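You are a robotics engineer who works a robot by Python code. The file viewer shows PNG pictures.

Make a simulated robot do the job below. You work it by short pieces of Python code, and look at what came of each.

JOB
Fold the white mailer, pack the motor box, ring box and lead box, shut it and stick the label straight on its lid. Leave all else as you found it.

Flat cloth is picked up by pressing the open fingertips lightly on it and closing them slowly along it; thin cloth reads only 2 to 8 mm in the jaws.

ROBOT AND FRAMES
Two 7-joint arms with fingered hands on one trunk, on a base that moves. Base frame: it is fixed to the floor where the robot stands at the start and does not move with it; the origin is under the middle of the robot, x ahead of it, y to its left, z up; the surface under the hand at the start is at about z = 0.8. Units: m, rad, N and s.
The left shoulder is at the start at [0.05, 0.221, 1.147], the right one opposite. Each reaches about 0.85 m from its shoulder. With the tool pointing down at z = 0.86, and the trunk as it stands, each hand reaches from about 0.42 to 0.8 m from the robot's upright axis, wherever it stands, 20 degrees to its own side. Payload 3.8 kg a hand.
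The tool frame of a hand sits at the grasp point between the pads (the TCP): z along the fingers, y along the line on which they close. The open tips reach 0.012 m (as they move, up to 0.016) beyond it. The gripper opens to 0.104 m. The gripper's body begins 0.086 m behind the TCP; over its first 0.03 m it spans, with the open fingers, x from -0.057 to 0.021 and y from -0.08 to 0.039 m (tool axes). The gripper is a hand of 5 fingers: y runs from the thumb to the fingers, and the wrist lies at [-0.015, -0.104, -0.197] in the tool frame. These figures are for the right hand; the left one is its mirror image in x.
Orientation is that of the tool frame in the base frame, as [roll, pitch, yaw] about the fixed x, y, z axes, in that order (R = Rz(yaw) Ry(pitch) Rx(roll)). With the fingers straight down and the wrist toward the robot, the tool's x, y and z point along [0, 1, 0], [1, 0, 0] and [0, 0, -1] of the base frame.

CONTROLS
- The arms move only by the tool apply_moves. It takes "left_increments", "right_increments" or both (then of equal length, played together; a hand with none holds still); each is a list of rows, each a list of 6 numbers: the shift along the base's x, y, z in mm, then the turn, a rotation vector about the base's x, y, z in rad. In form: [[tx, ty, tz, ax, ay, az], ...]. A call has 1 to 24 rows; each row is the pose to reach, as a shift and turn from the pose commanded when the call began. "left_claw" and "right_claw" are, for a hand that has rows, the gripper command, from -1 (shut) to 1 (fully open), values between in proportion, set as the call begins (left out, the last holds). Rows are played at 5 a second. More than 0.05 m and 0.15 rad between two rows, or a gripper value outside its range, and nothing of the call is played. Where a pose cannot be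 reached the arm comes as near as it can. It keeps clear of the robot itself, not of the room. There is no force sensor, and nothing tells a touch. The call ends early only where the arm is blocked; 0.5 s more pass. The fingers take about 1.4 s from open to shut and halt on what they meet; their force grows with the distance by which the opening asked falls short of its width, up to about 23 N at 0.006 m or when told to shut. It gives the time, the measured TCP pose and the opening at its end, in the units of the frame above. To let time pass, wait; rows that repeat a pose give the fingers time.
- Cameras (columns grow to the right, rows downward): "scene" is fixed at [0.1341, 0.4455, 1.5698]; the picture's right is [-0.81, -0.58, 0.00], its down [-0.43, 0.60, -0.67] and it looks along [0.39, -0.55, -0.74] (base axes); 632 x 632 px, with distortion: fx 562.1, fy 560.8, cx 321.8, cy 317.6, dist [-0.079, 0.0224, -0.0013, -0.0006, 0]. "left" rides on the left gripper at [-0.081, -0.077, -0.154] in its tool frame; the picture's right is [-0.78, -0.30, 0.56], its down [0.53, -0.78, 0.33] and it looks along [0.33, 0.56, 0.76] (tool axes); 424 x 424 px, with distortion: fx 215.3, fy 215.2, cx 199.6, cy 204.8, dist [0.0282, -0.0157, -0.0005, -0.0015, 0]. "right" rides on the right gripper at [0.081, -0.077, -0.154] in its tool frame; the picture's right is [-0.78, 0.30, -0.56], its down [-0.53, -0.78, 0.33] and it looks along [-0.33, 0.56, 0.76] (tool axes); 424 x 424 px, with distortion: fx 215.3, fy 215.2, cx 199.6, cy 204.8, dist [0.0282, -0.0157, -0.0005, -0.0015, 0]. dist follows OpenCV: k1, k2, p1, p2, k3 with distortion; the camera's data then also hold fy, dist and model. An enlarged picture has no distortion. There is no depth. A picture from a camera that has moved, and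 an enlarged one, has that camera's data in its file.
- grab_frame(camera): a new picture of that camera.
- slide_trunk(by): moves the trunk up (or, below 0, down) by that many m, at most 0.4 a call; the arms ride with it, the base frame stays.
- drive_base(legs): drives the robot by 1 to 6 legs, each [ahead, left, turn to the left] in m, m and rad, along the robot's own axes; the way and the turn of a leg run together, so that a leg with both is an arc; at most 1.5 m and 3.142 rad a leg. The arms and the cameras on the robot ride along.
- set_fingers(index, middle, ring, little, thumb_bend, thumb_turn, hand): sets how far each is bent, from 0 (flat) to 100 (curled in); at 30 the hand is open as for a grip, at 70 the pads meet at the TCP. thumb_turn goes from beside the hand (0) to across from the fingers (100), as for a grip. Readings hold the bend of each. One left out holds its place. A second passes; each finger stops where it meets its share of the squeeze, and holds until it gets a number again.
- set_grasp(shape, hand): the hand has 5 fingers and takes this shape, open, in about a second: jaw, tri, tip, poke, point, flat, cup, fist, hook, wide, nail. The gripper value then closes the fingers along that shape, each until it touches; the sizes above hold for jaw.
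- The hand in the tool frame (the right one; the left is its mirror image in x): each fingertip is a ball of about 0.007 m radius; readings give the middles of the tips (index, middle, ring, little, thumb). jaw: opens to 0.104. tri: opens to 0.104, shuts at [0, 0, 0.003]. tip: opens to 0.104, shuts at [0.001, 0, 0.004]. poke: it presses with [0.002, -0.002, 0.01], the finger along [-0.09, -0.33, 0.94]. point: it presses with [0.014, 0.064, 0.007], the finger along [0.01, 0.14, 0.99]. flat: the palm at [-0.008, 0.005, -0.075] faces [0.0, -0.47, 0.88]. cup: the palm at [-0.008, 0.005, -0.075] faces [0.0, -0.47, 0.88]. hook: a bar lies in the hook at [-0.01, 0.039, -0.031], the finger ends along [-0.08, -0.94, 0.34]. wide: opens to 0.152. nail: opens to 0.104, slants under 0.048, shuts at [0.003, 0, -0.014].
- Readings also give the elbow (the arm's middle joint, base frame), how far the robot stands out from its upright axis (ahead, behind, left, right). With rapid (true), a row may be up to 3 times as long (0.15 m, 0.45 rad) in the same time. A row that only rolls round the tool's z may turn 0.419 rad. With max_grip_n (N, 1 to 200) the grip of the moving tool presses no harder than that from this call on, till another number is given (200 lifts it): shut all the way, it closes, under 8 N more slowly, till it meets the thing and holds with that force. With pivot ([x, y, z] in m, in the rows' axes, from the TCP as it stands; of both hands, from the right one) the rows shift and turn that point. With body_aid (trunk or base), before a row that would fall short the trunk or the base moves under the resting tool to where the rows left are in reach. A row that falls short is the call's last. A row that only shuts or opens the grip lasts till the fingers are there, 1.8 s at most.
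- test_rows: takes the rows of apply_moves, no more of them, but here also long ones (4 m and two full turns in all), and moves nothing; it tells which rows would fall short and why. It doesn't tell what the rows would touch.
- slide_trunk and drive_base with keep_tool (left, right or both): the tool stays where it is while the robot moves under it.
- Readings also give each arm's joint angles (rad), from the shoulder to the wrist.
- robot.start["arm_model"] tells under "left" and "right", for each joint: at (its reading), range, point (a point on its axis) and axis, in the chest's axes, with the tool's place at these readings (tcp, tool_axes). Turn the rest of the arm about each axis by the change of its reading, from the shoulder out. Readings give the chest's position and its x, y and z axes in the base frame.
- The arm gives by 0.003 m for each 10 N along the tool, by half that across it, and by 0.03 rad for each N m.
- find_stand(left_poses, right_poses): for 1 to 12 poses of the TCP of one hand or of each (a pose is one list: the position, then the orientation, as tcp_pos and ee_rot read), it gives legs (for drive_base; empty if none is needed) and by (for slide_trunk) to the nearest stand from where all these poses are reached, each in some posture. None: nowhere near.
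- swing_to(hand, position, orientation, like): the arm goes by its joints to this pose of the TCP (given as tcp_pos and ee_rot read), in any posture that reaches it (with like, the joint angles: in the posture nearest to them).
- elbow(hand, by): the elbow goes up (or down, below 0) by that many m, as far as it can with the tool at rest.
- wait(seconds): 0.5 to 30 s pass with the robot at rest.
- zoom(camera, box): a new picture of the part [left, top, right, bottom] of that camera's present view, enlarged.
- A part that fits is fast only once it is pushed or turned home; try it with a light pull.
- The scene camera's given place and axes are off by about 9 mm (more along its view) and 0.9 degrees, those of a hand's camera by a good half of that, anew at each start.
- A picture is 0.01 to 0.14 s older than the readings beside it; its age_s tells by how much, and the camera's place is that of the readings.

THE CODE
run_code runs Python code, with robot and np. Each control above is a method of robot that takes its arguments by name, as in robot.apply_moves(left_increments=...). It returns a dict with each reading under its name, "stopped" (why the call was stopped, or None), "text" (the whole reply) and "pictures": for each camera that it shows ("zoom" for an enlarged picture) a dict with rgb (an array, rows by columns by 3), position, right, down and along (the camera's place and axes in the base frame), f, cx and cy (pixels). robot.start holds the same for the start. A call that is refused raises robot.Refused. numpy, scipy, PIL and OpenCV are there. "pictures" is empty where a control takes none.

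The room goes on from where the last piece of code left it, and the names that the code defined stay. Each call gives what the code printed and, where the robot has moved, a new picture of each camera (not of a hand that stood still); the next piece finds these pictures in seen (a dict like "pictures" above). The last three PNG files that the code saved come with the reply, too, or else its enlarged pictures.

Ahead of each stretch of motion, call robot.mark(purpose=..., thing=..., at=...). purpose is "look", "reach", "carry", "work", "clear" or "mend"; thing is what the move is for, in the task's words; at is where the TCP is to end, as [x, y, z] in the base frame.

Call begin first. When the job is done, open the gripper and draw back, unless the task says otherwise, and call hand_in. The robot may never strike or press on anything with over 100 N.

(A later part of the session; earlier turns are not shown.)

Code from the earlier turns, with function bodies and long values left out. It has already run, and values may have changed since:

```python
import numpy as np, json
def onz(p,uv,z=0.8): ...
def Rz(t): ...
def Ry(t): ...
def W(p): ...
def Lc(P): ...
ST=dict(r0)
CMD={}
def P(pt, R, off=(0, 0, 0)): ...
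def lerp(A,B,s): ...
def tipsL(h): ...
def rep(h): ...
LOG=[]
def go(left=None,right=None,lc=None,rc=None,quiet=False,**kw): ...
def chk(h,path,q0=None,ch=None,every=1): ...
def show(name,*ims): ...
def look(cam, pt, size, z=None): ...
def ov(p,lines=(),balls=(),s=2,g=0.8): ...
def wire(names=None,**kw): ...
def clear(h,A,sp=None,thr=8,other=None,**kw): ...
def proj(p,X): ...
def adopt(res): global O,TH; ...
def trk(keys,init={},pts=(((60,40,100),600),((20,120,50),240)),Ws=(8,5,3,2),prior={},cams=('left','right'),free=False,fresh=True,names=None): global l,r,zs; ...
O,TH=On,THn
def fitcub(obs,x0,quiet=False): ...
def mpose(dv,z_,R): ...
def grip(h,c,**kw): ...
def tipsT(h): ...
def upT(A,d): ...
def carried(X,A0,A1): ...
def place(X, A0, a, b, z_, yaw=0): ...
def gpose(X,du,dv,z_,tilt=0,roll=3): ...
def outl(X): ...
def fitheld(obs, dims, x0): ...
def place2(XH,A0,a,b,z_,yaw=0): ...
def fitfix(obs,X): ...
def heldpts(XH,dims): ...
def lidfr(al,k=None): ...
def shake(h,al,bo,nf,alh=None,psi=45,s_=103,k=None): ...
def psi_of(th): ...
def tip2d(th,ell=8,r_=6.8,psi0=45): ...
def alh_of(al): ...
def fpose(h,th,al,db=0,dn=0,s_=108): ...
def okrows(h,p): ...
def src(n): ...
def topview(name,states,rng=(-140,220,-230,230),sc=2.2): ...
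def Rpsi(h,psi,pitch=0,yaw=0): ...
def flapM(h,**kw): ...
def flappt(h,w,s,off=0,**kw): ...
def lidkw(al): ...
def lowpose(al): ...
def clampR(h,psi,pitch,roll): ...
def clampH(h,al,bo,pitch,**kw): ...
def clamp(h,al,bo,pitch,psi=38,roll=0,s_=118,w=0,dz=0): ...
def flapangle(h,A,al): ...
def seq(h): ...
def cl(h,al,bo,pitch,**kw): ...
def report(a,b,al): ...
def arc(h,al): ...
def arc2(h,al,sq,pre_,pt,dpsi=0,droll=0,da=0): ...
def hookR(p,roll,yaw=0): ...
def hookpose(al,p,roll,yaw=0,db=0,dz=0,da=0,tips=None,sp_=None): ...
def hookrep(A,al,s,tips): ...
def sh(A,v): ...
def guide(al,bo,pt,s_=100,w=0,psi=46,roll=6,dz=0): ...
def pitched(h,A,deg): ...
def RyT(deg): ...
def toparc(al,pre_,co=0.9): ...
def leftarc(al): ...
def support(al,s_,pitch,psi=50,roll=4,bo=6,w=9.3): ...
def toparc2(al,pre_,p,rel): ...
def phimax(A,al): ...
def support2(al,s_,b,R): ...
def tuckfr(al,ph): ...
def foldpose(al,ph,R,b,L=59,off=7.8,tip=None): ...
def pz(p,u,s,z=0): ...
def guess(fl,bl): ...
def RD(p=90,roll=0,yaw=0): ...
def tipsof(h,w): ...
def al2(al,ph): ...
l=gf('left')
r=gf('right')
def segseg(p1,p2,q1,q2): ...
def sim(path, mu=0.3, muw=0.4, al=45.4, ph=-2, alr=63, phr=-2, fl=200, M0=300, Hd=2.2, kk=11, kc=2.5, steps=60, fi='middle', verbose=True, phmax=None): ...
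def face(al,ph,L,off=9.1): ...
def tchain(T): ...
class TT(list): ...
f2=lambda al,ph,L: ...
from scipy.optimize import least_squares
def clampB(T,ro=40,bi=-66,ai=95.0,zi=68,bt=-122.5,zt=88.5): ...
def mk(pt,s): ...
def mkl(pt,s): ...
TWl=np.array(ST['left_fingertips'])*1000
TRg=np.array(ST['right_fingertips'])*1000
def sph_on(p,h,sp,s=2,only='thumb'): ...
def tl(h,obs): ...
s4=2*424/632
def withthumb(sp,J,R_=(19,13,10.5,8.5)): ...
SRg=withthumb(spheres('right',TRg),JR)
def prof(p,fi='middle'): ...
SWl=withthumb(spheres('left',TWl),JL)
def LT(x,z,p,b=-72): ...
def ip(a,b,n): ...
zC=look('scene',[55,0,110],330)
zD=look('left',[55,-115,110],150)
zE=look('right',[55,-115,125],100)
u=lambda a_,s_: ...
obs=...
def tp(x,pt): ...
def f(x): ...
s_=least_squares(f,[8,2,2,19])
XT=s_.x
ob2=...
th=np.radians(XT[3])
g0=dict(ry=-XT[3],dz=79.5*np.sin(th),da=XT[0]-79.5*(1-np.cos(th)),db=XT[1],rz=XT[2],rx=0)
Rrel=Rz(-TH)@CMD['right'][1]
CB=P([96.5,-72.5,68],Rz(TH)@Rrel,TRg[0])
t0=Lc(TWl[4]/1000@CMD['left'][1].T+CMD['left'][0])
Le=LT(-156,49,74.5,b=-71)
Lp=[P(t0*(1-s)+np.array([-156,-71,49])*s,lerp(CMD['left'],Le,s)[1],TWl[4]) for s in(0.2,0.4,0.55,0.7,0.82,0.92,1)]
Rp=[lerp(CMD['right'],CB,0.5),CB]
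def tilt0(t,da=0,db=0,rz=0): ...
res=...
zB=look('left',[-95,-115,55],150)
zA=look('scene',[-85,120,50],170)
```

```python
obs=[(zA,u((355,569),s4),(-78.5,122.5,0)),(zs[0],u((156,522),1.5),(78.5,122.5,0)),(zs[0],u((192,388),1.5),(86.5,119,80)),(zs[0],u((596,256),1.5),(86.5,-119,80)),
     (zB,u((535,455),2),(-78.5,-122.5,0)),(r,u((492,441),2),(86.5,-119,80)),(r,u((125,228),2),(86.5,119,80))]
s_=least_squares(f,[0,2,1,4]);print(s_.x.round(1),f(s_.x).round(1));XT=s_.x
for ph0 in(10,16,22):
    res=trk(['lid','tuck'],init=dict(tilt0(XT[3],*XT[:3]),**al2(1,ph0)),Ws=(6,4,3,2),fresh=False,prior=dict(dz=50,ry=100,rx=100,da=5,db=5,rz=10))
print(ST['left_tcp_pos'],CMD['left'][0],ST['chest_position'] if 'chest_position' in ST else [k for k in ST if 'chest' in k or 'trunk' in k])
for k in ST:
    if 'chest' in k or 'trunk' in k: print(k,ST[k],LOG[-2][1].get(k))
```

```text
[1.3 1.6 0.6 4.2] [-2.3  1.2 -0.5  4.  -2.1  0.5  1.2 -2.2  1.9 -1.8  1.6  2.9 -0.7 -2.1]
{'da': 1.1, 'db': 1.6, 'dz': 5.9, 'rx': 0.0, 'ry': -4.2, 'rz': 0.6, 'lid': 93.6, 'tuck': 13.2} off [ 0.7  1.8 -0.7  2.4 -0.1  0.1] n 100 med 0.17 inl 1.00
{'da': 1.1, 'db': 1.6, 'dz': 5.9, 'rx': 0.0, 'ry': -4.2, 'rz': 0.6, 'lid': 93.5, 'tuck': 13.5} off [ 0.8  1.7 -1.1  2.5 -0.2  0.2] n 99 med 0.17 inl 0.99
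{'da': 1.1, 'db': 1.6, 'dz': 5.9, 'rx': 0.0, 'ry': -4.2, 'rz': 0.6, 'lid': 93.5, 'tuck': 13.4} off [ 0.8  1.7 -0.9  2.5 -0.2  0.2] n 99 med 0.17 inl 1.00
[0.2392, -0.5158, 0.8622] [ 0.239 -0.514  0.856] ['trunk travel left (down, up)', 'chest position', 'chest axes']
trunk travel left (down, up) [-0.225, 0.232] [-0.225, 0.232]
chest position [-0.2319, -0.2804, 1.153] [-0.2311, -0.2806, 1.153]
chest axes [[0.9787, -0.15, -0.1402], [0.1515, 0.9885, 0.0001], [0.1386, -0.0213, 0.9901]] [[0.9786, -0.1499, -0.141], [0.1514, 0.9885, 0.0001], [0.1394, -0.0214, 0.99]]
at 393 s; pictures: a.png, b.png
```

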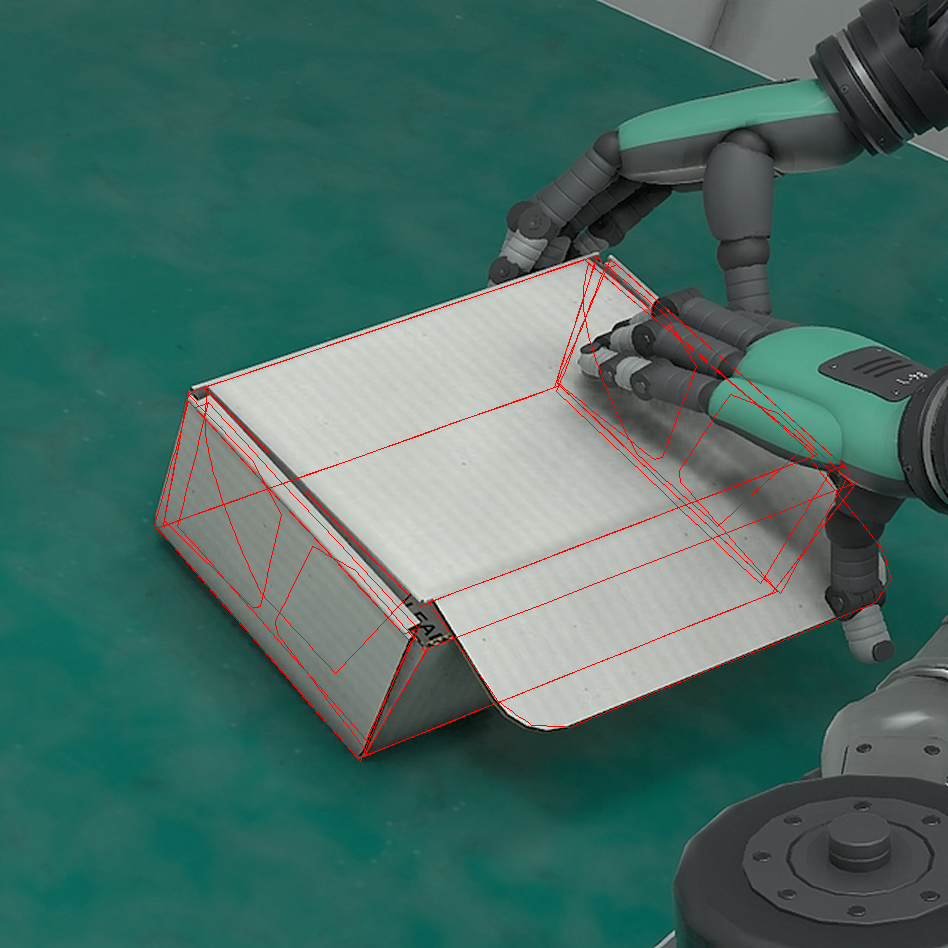

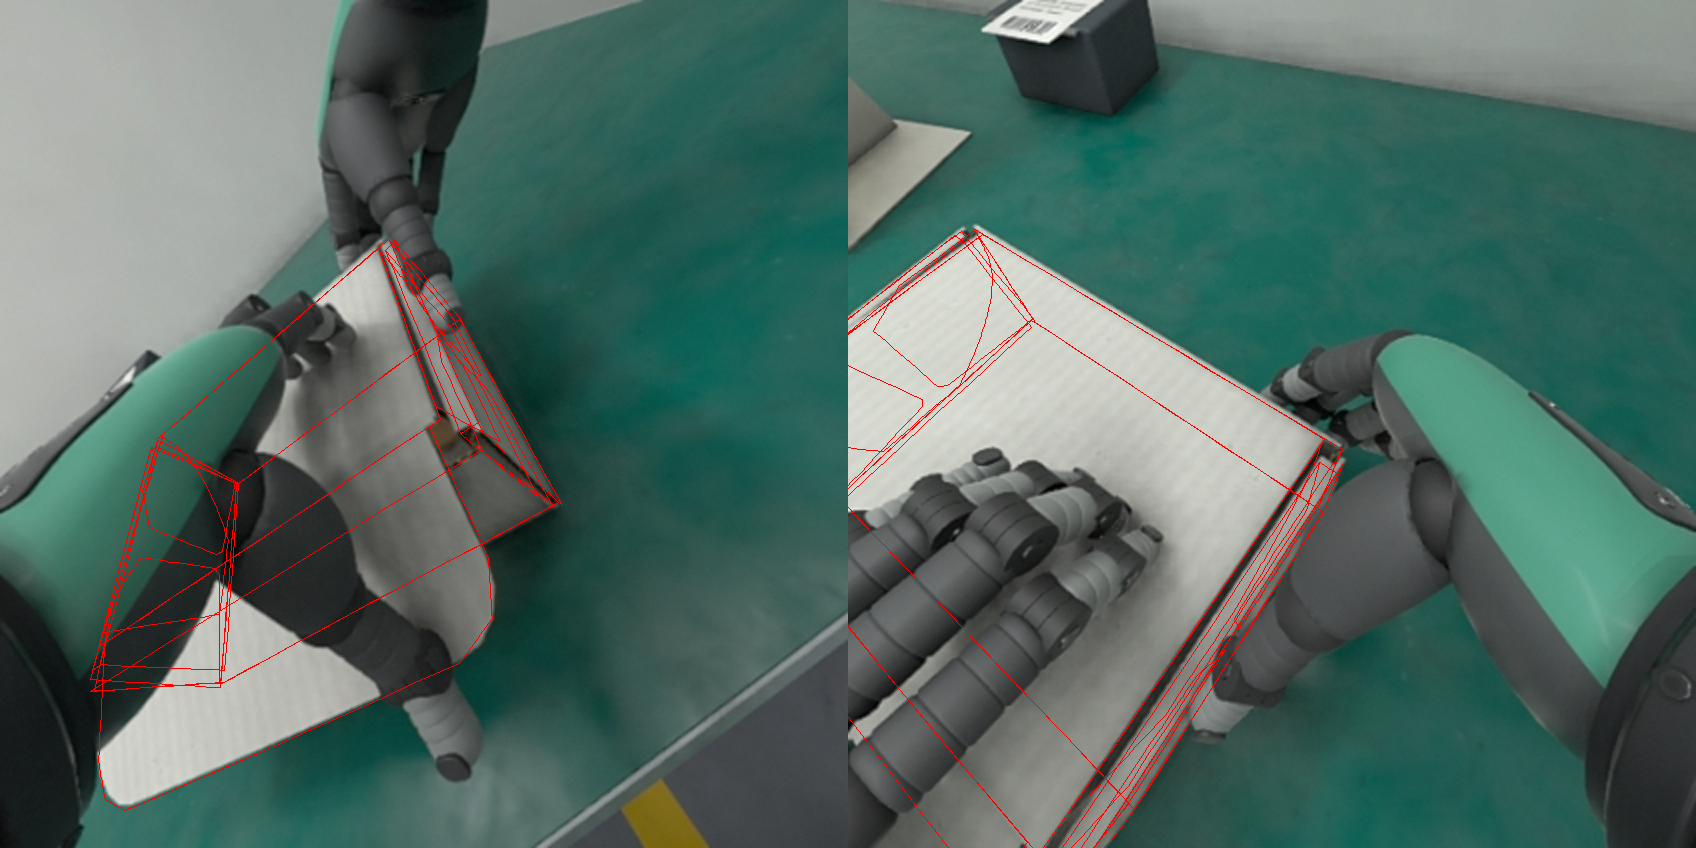

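```python
adopt(dict(da=XT[0],db=XT[1],rz=XT[2]))
print(tipsL('left').round(1).tolist(),tipsL('right').round(1).tolist())
way=[(-158,44,73.3),(-159,39,71.3),(-159.5,34,68.5),(-159,28,65),(-155,26,63.3)]
Lp=[LT(*w,b=-72) for w in way]
for A in Lp: print(Lc(TWl/1000@A[1].T+A[0]).round(0)[[0,1,4]].tolist())
print(okrows('left',Lp))
robot.mark(purpose='work',thing='mailer tuck',at=Lp[-1][0].tolist())
go(left=Lp)
for h in('left','right'): print(tipsL(h).round(0).tolist())
rep('right')
res=trk(['lid','tuck'],init=al2(5.5,40),pts=(((0,20,60),440),),Ws=(10,6,4,3,2))
```

```text
O [ 0.336 -0.483  0.799] TH -26.59 edge a -193.5
[[2.6, -80.0, 98.4], [4.9, -62.7, 98.0], [4.2, -45.0, 101.8], [-6.5, -28.7, 119.2], [-157.8, -71.9, 56.4]] [[93.8, -76.0, 66.5], [92.7, -90.3, 57.8], [91.7, -107.6, 52.1], [108.7, -124.5, 55.9], [-20.0, -129.0, 84.4]]
[[3.0, -78.0, 90.0], [3.0, -61.0, 90.0], [-158.0, -72.0, 44.0]]
[[0.0, -78.0, 91.0], [0.0, -61.0, 91.0], [-159.0, -72.0, 39.0]]
[[-3.0, -78.0, 94.0], [-3.0, -61.0, 93.0], [-160.0, -72.0, 34.0]]
[[-7.0, -78.0, 97.0], [-7.0, -61.0, 97.0], [-159.0, -72.0, 28.0]]
[[-5.0, -78.0, 100.0], [-5.0, -61.0, 99.0], [-155.0, -72.0, 26.0]]
True
TEXT ["left joints allow a turn about the tool's z of: [1.396, -1.396]"]
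left tcp [-73.9 -74.6  56.5] err [-1.1 -2.5  6.3] rot [ 0.  8. -6.] w 0.1521 bend [14.0, 17.0, 13.0, 0.0, 0.0, 100.0] q [1.285, 0.148, -1.639, 1.686, 0.031, -1.253, 1.492]
[[-7.0, -81.0, 106.0], [-7.0, -64.0, 104.0], [-7.0, -46.0, 109.0], [-20.0, -30.0, 124.0], [-157.0, -74.0, 34.0]]
[[94.0, -75.0, 67.0], [93.0, -89.0, 59.0], [92.0, -107.0, 53.0], [109.0, -123.0, 57.0], [-22.0, -129.0, 85.0]]
right tcp [ 47.3 -97.3  73.9] err [-0.8  0.4 -0.7] rot [-8. -5. -5.] w 0.1149 bend [35.0, 39.0, 44.0, 36.0, 1.0, 98.0] q [-0.962, 2.45, 0.435, 1.401, 0.084, 0.367, 2.763]
{'da': -5.5, 'db': 1.1, 'dz': 0.0, 'rx': 0.0, 'ry': -0.0, 'rz': 0.8, 'lid': 90.6, 'tuck': 37.6} off [-2.1  2.1 -1.6  1.6 -0.   0.7] n 56 med 0.42 inl 1.00
at 394 s; pictures: scene, left, a.png, b.png
```

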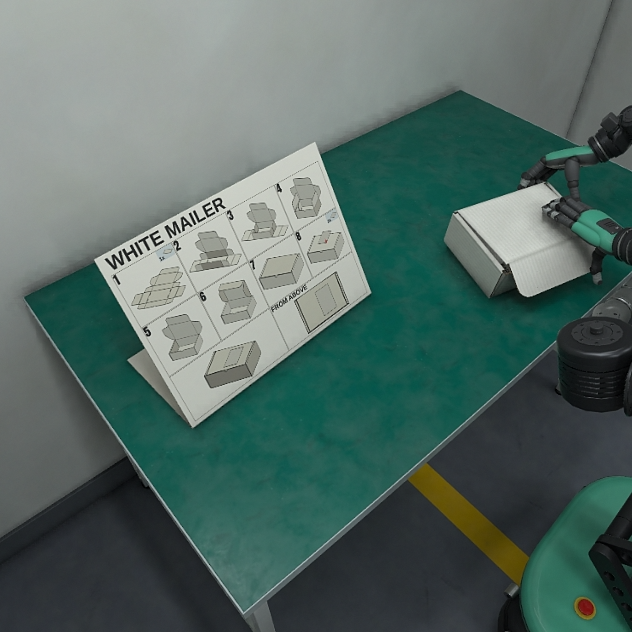

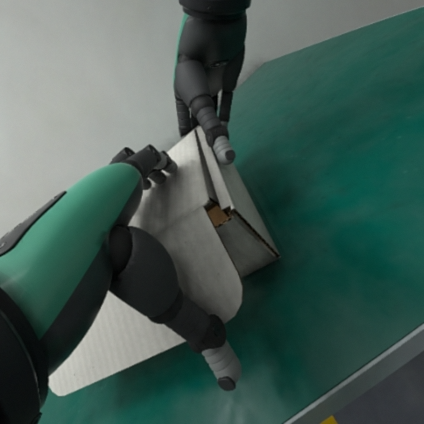

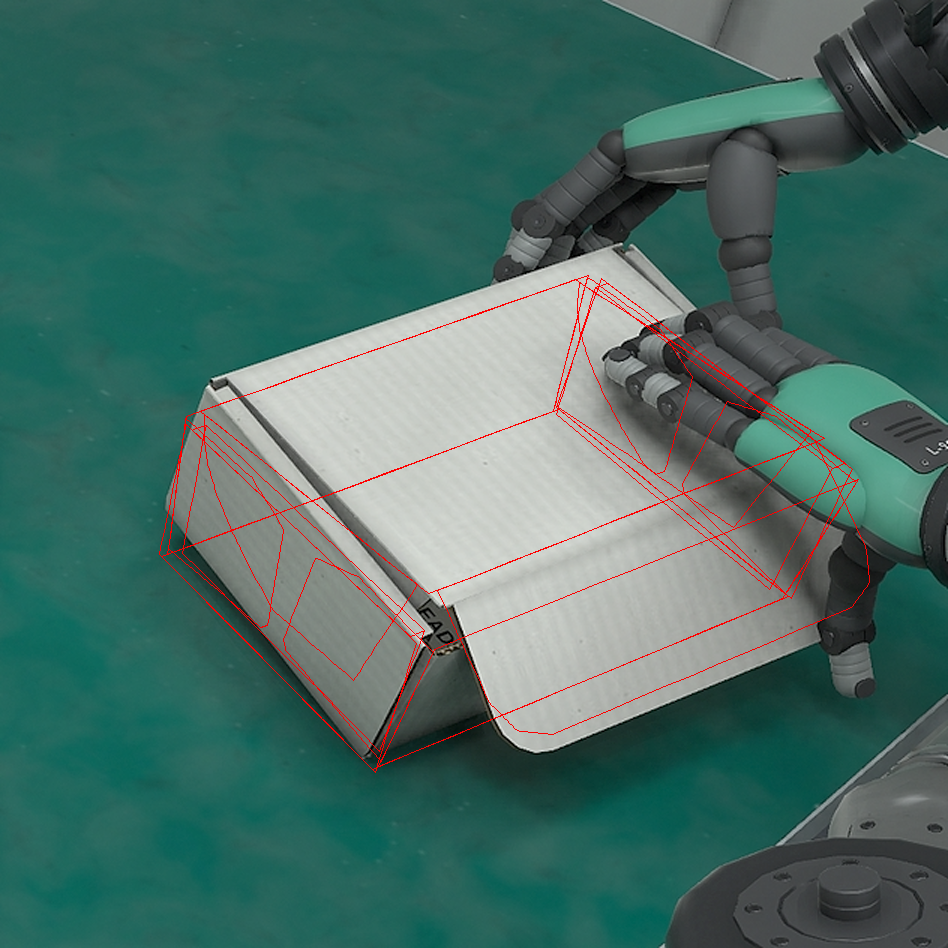

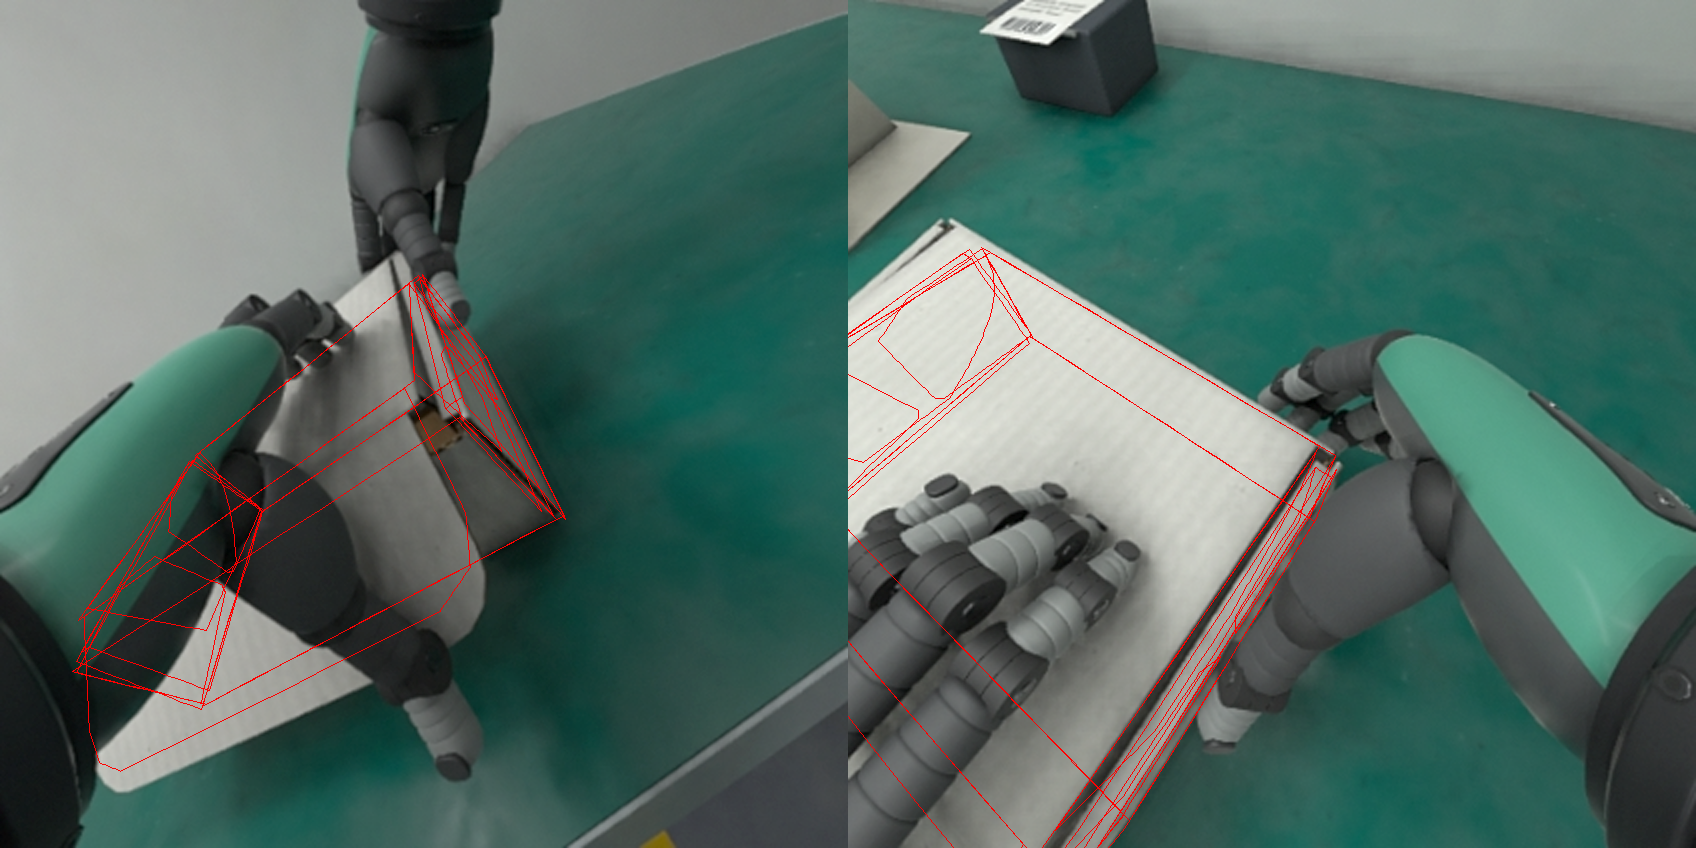

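```python
zB=look('left',[-95,-115,55],150);zA=look('scene',[-85,120,50],170);zC=look('left',[-140,-75,45],110);zD=look('scene',[-135,-60,50],170)
obs=[(zs[0],u((366,757),1.5),(-78.5,122.5,0)),(zs[0],u((166,510),1.5),(78.5,122.5,0)),(zs[0],u((210,380),1.5),(86.5,119,80)),(zs[0],u((621,243),1.5),(86.5,-119,80)),
     (l,u((562,517),2),(-78.5,-122.5,0)),(r,u((486,453),2),(86.5,-119,80)),(r,u((101,220),2),(86.5,119,80)),(l,u((398,251),2),(86.5,-119,80))]
s_=least_squares(f,[0,2,1,4]);print(s_.x.round(1),f(s_.x).round(1));XT=s_.x
for ph0 in(20,30,38):
    res=trk(['lid','tuck'],init=dict(tilt0(XT[3],*XT[:3]),**al2(3,ph0)),Ws=(8,6,4,3,2),fresh=False,prior=dict(dz=50,ry=100,rx=100,da=5,db=5,rz=10))
show('a',ov(zA,wire(**res),s=s4)[:848,:848],ov(zB,wire(**res)));show('c',ov(zD,wire(**res),s=s4)[:848,:848],ov(zC,wire(**res)))
```

```text
[-1.8  0.3 -0.2  8. ] [-2.4  2.8  0.1  3.  -1.7 -0.   0.6 -0.1  0.8 -1.3  1.4  1.1 -0.7 -1.4  1.2 -2.3]
{'da': -2.4, 'db': 0.4, 'dz': 11.1, 'rx': 0.0, 'ry': -8.0, 'rz': -0.2, 'lid': 91.0, 'tuck': 34.5} off [-1.1  0.4 -2.   2.5  0.1  1.7] n 95 med 0.22 inl 0.99
{'da': -2.4, 'db': 0.4, 'dz': 11.1, 'rx': 0.0, 'ry': -8.0, 'rz': -0.2, 'lid': 91.0, 'tuck': 34.4} off [-1.1  0.4 -2.   2.5  0.1  1.7] n 95 med 0.21 inl 0.99
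{'da': -2.4, 'db': 0.4, 'dz': 11.1, 'rx': 0.0, 'ry': -8.0, 'rz': -0.2, 'lid': 91.0, 'tuck': 34.5} off [-1.3  0.4 -1.7  2.4  0.1  1.8] n 96 med 0.22 inl 1.00
at 394 s; pictures: b.png, a.png, c.png
```

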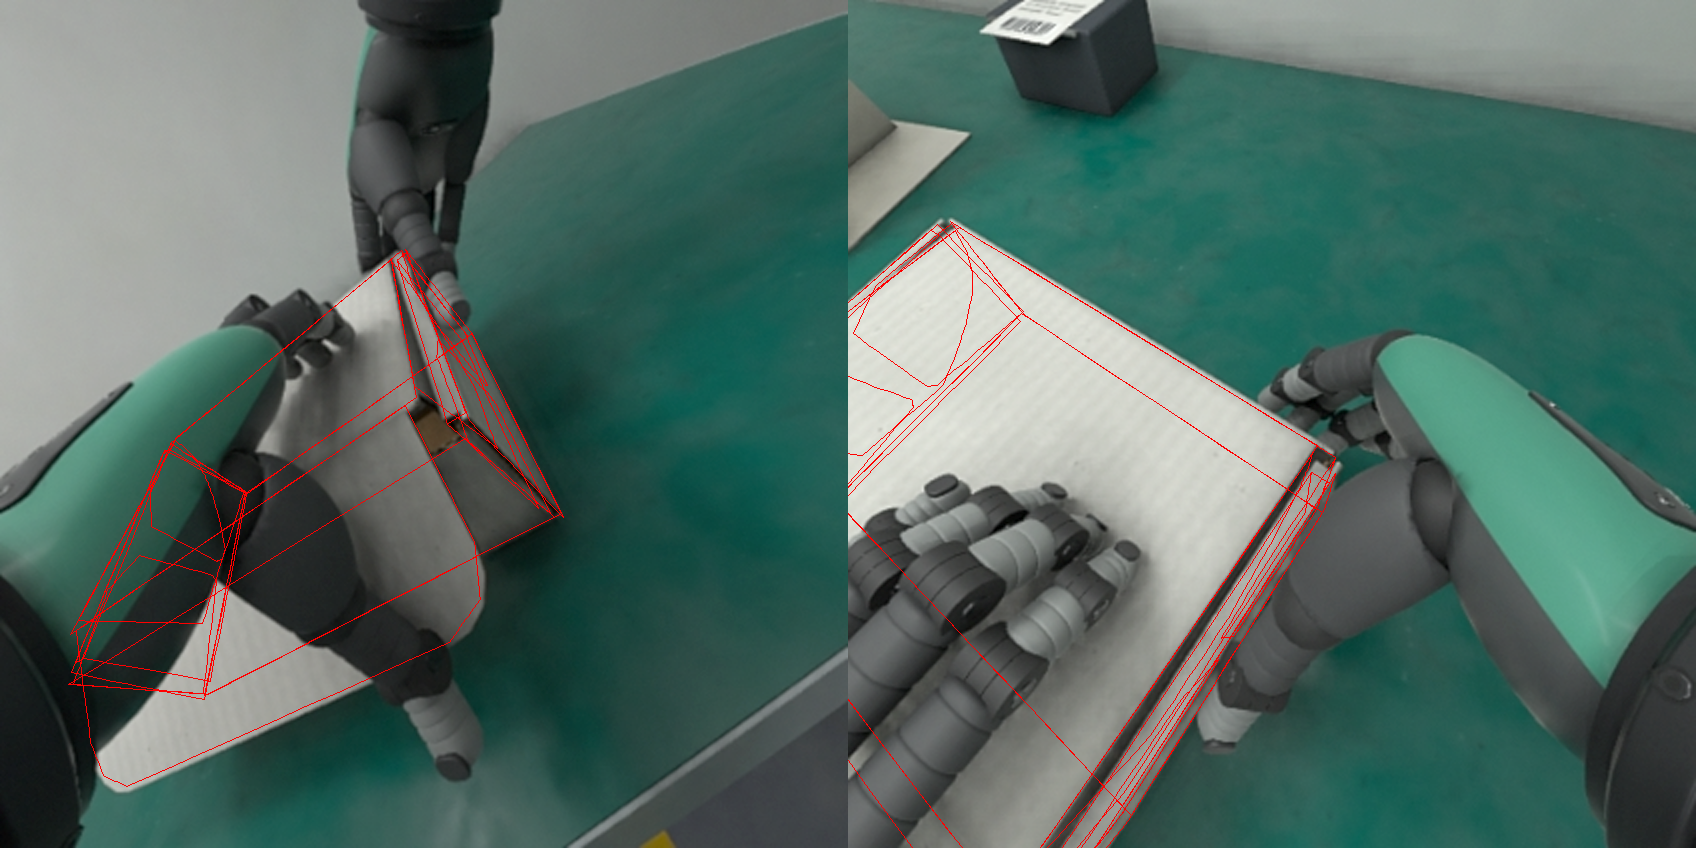

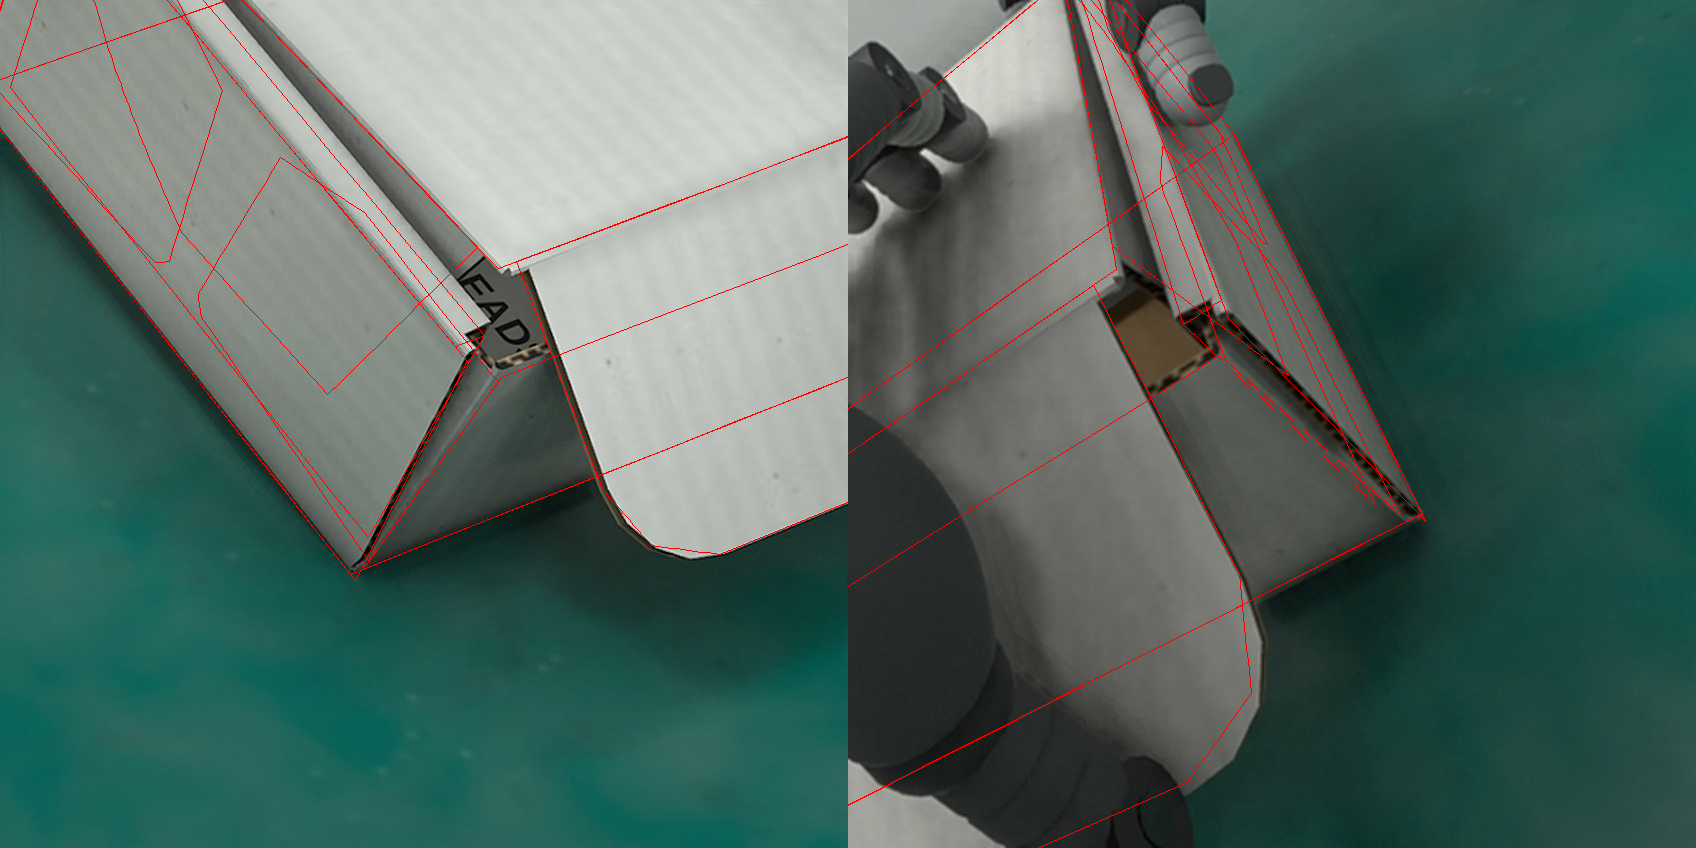

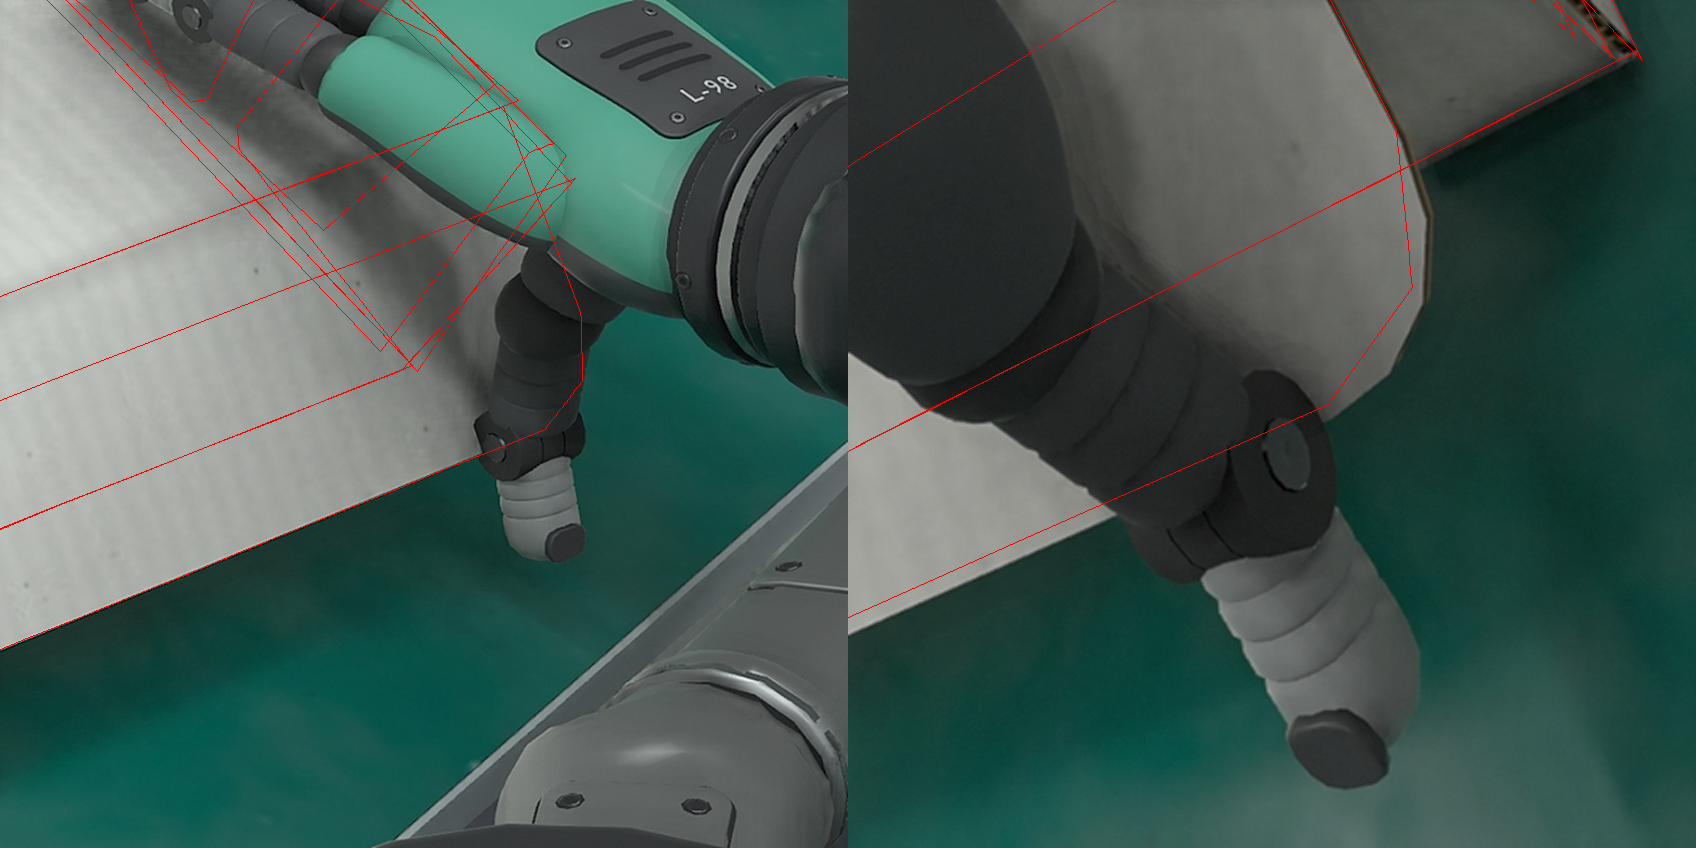

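```python
way=[(-153.5,25,65.5),(-152,23,65.5),(-150,22,64.5),(-147,22,63)]
Lp=[LT(*w,b=-71) for w in way]
for A in Lp: print(Lc(TWl/1000@A[1].T+A[0]).round(0)[[0,1,4]].tolist())
robot.mark(purpose='work',thing='mailer tuck',at=Lp[-1][0].tolist())
go(left=Lp)
for h in('left','right'): print(tipsL(h).round(0).tolist())
rep('right')
res=trk(['lid','tuck'],init=dict(da=-1,**al2(7,47)),pts=(((0,20,60),440),),Ws=(10,6,4,3,2))
zC=look('left',[-130,-75,45],130);show('c',ov(zC,wire(**res)))
```

```text
[[-1.0, -77.0, 93.0], [-0.0, -60.0, 93.0], [-154.0, -71.0, 25.0]]
[[1.0, -77.0, 91.0], [1.0, -60.0, 91.0], [-152.0, -71.0, 23.0]]
[[2.0, -77.0, 92.0], [2.0, -60.0, 92.0], [-150.0, -71.0, 22.0]]
[[3.0, -77.0, 96.0], [3.0, -60.0, 96.0], [-147.0, -71.0, 22.0]]
TEXT ["left joints allow a turn about the tool's z of: [2.443, -1.396]"]
left tcp [-67.5 -72.8  45.3] err [-2.5 -1.7 -1.3] rot [ 0.  8. -7.] w 0.152 bend [14.0, 15.0, 13.0, 0.0, 0.0, 100.0] q [1.271, 0.145, -1.648, 1.656, 0.005, -1.227, 1.504]
[[-0.0, -79.0, 96.0], [1.0, -63.0, 96.0], [-1.0, -45.0, 98.0], [-14.0, -28.0, 113.0], [-151.0, -72.0, 22.0]]
[[99.0, -76.0, 68.0], [97.0, -91.0, 58.0], [96.0, -107.0, 55.0], [114.0, -124.0, 57.0], [-17.0, -129.0, 86.0]]
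right tcp [ 52.3 -98.3  74.1] err [ 4.1 -0.5 -0.5] rot [ -8. -10.  -6.] w 0.1153 bend [35.0, 39.0, 45.0, 36.0, 1.0, 98.0] q [-0.962, 2.45, 0.435, 1.396, 0.082, 0.365, 2.763]
{'da': 7.1, 'db': 0.1, 'dz': 0.0, 'rx': 0.0, 'ry': 0.0, 'rz': 0.2, 'lid': 93.0, 'tuck': 27.3} off [-0.2  1.4  0.7  1.   1.5  0.4] n 97 med 0.17 inl 1.00
at 396 s; pictures: scene, left, a.png, b.png, c.png
```

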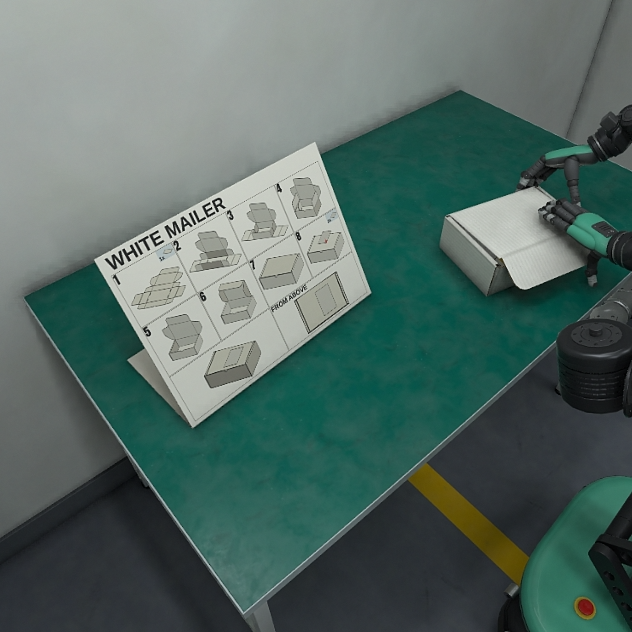

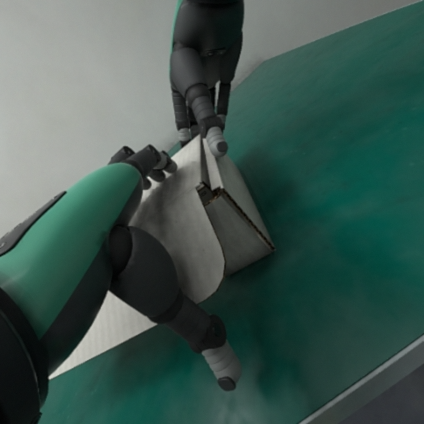

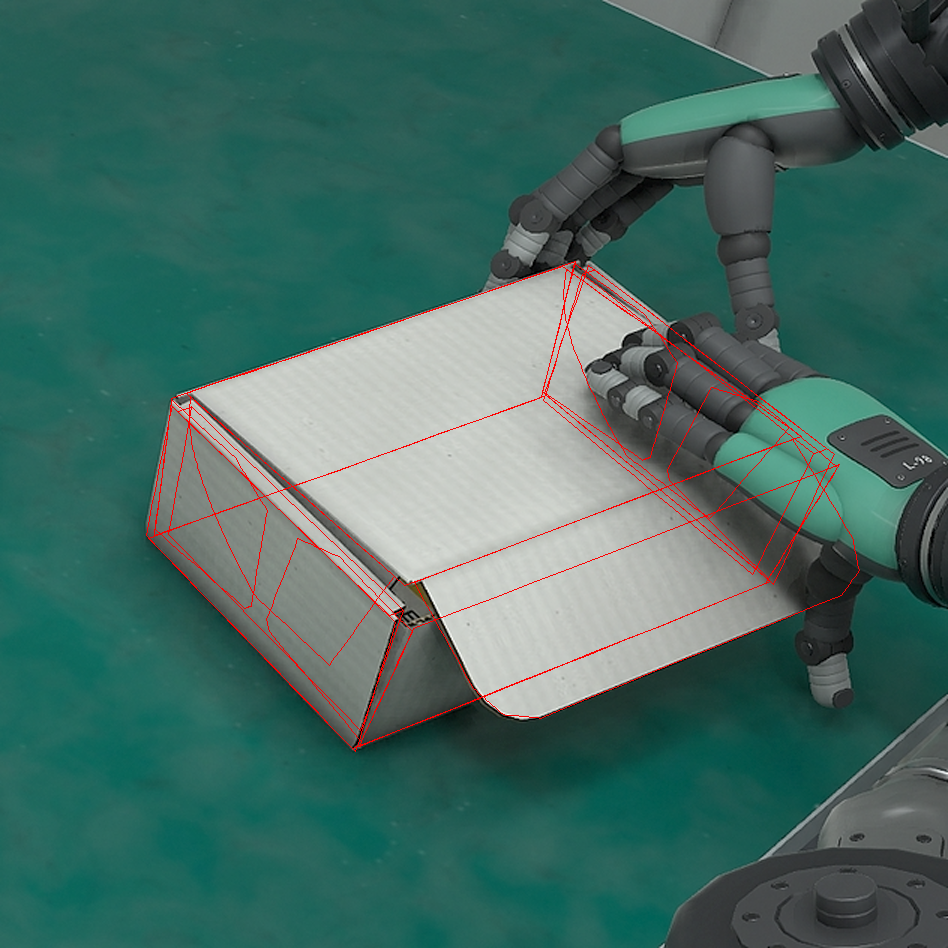

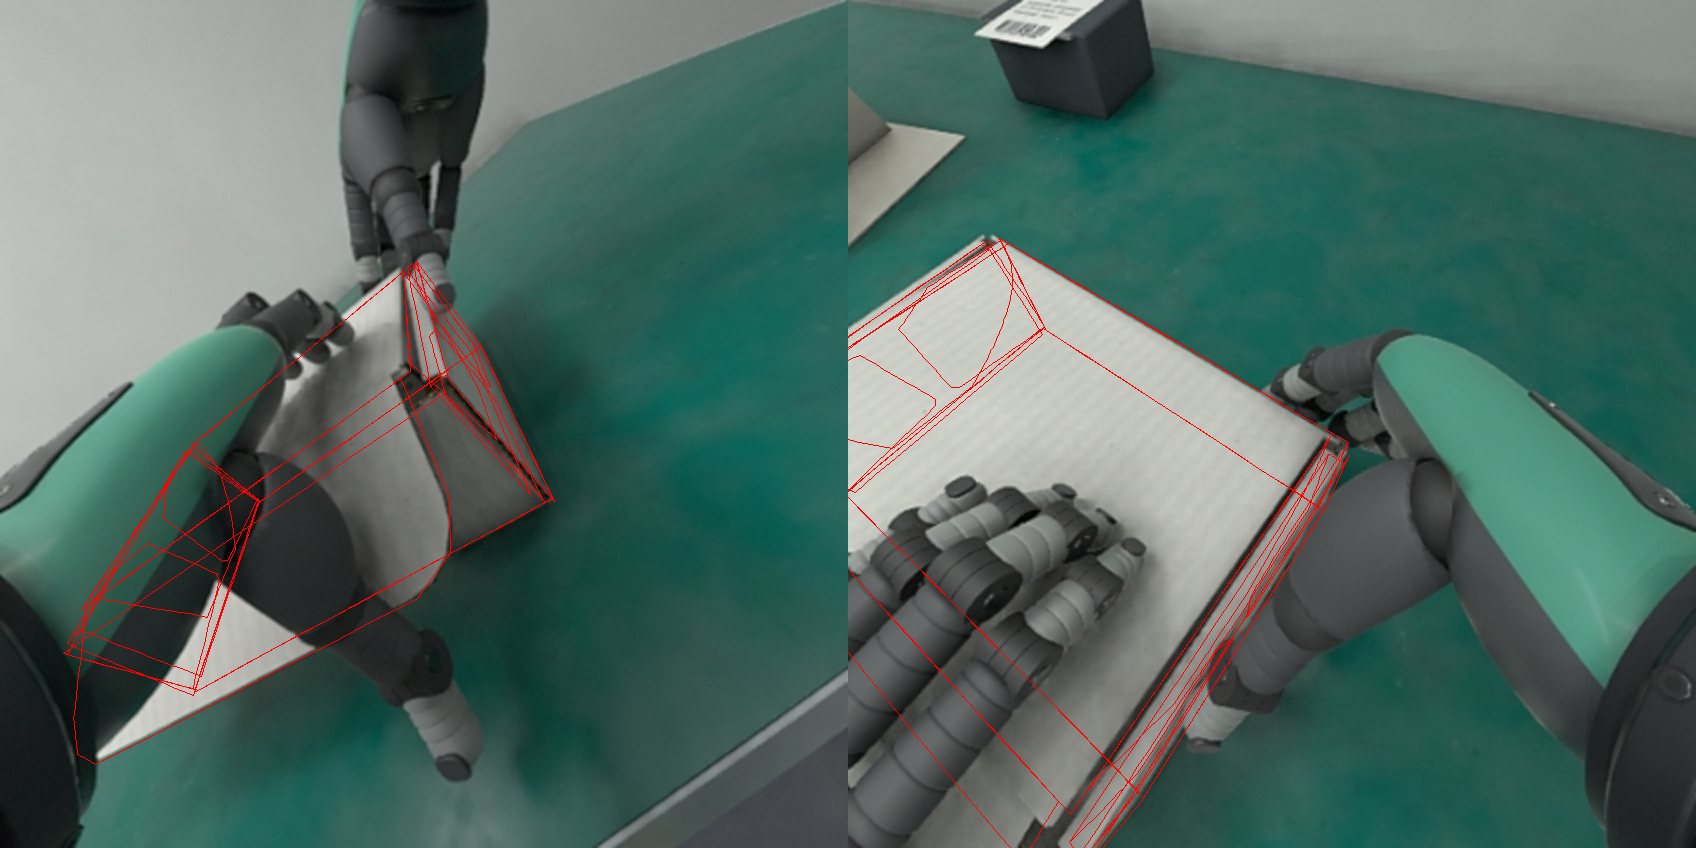

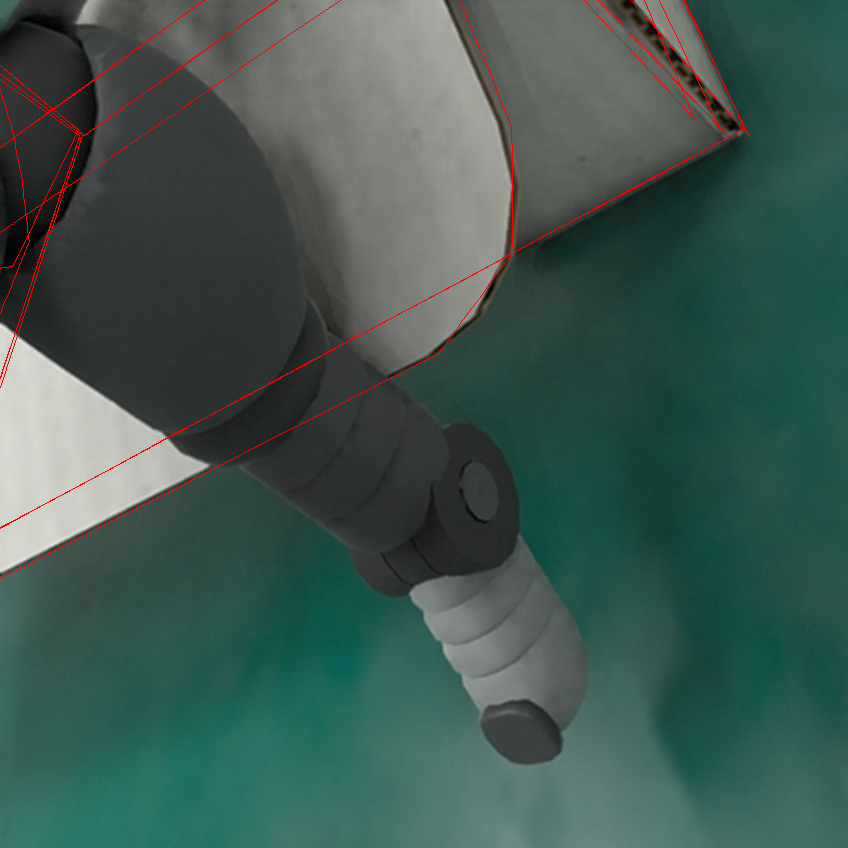

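```python
adopt(dict(da=4.5,db=0,rz=0.2))
print(tipsL('left').round(1).tolist(),tipsL('right').round(1).tolist())
way=[(-146,22,61),(-140,22,59.5),(-134,25,58.5),(-129,32,58),(-125,42,57.5),(-121,54,57)]
Lp=[LT(*w,b=-71) for w in way]
for A in Lp: print(Lc(TWl/1000@A[1].T+A[0]).round(0)[[0,1,4]].tolist(),[c for c in clear('left',A,sp=SWl,thr=15,other=(CMD['right'],SRg)) if c[:2] in('HA','f:')])
robot.mark(purpose='work',thing='mailer tuck',at=Lp[-1][0].tolist())
go(left=Lp)
for h in('left','right'): print(tipsL(h).round(0).tolist())
rep('right')
res=trk(['lid','tuck'],init=dict(**al2(26,74)),pts=(((0,20,70),440),),Ws=(14,10,6,4,3,2))
zC=look('left',[-100,-75,80],150);show('c',ov(zC,wire(**res)))
```

```text
O [ 0.34  -0.485  0.799] TH -26.39 edge a -197.9
[[-5.2, -79.2, 96.4], [-3.5, -63.1, 95.8], [-5.2, -44.6, 97.9], [-19.0, -28.3, 112.9], [-155.6, -71.4, 22.5]] [[94.0, -76.2, 67.8], [92.5, -90.9, 57.9], [91.0, -107.6, 54.8], [108.8, -124.8, 57.3], [-22.4, -128.6, 86.4]]
[[1.0, -77.0, 102.0], [1.0, -60.0, 101.0], [-146.0, -71.0, 22.0]] []
[[5.0, -77.0, 105.0], [5.0, -60.0, 105.0], [-140.0, -71.0, 22.0]] []
[[10.0, -77.0, 111.0], [10.0, -60.0, 111.0], [-134.0, -71.0, 25.0]] []
[[14.0, -77.0, 119.0], [14.0, -60.0, 119.0], [-129.0, -71.0, 32.0]] ['f:thumb1 12']
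[[17.0, -77.0, 130.0], [17.0, -60.0, 130.0], [-125.0, -71.0, 42.0]] ['f:thumb1 10']
[[20.0, -77.0, 144.0], [20.0, -60.0, 143.0], [-121.0, -71.0, 54.0]] ['f:thumb1 8']
TEXT ["left joints allow a turn about the tool's z of: [2.443, -1.222]"]
left tcp [-41.4 -70.2  86.6] err [ 0.5  0.9 -0.5] rot [ 1.  7. -3.] w 0.152 bend [14.0, 15.0, 13.0, 0.0, 0.0, 100.0] q [1.312, 0.122, -1.62, 1.616, -0.051, -1.206, 1.511]
[[20.0, -76.0, 144.0], [22.0, -60.0, 144.0], [19.0, -42.0, 146.0], [4.0, -26.0, 159.0], [-122.0, -71.0, 55.0]]
[[94.0, -73.0, 67.0], [96.0, -90.0, 59.0], [93.0, -106.0, 54.0], [106.0, -125.0, 55.0], [-24.0, -128.0, 85.0]]
right tcp [ 45.3 -98.   72.9] err [ 2.  -0.1 -1.7] rot [-6. -6. -4.] w 0.1169 bend [34.0, 36.0, 42.0, 36.0, 1.0, 98.0] q [-0.965, 2.449, 0.436, 1.398, 0.084, 0.365, 2.761]
{'da': 4.4, 'db': -0.3, 'dz': 0.0, 'rx': -0.0, 'ry': -0.0, 'rz': 0.2, 'lid': 72.0, 'tuck': 71.9} off [-0.7  3.4  0.3  0.2  1.   0.9] n 108 med 0.16 inl 0.99
at 397 s; pictures: scene, left, a.png, b.png, c.png
```

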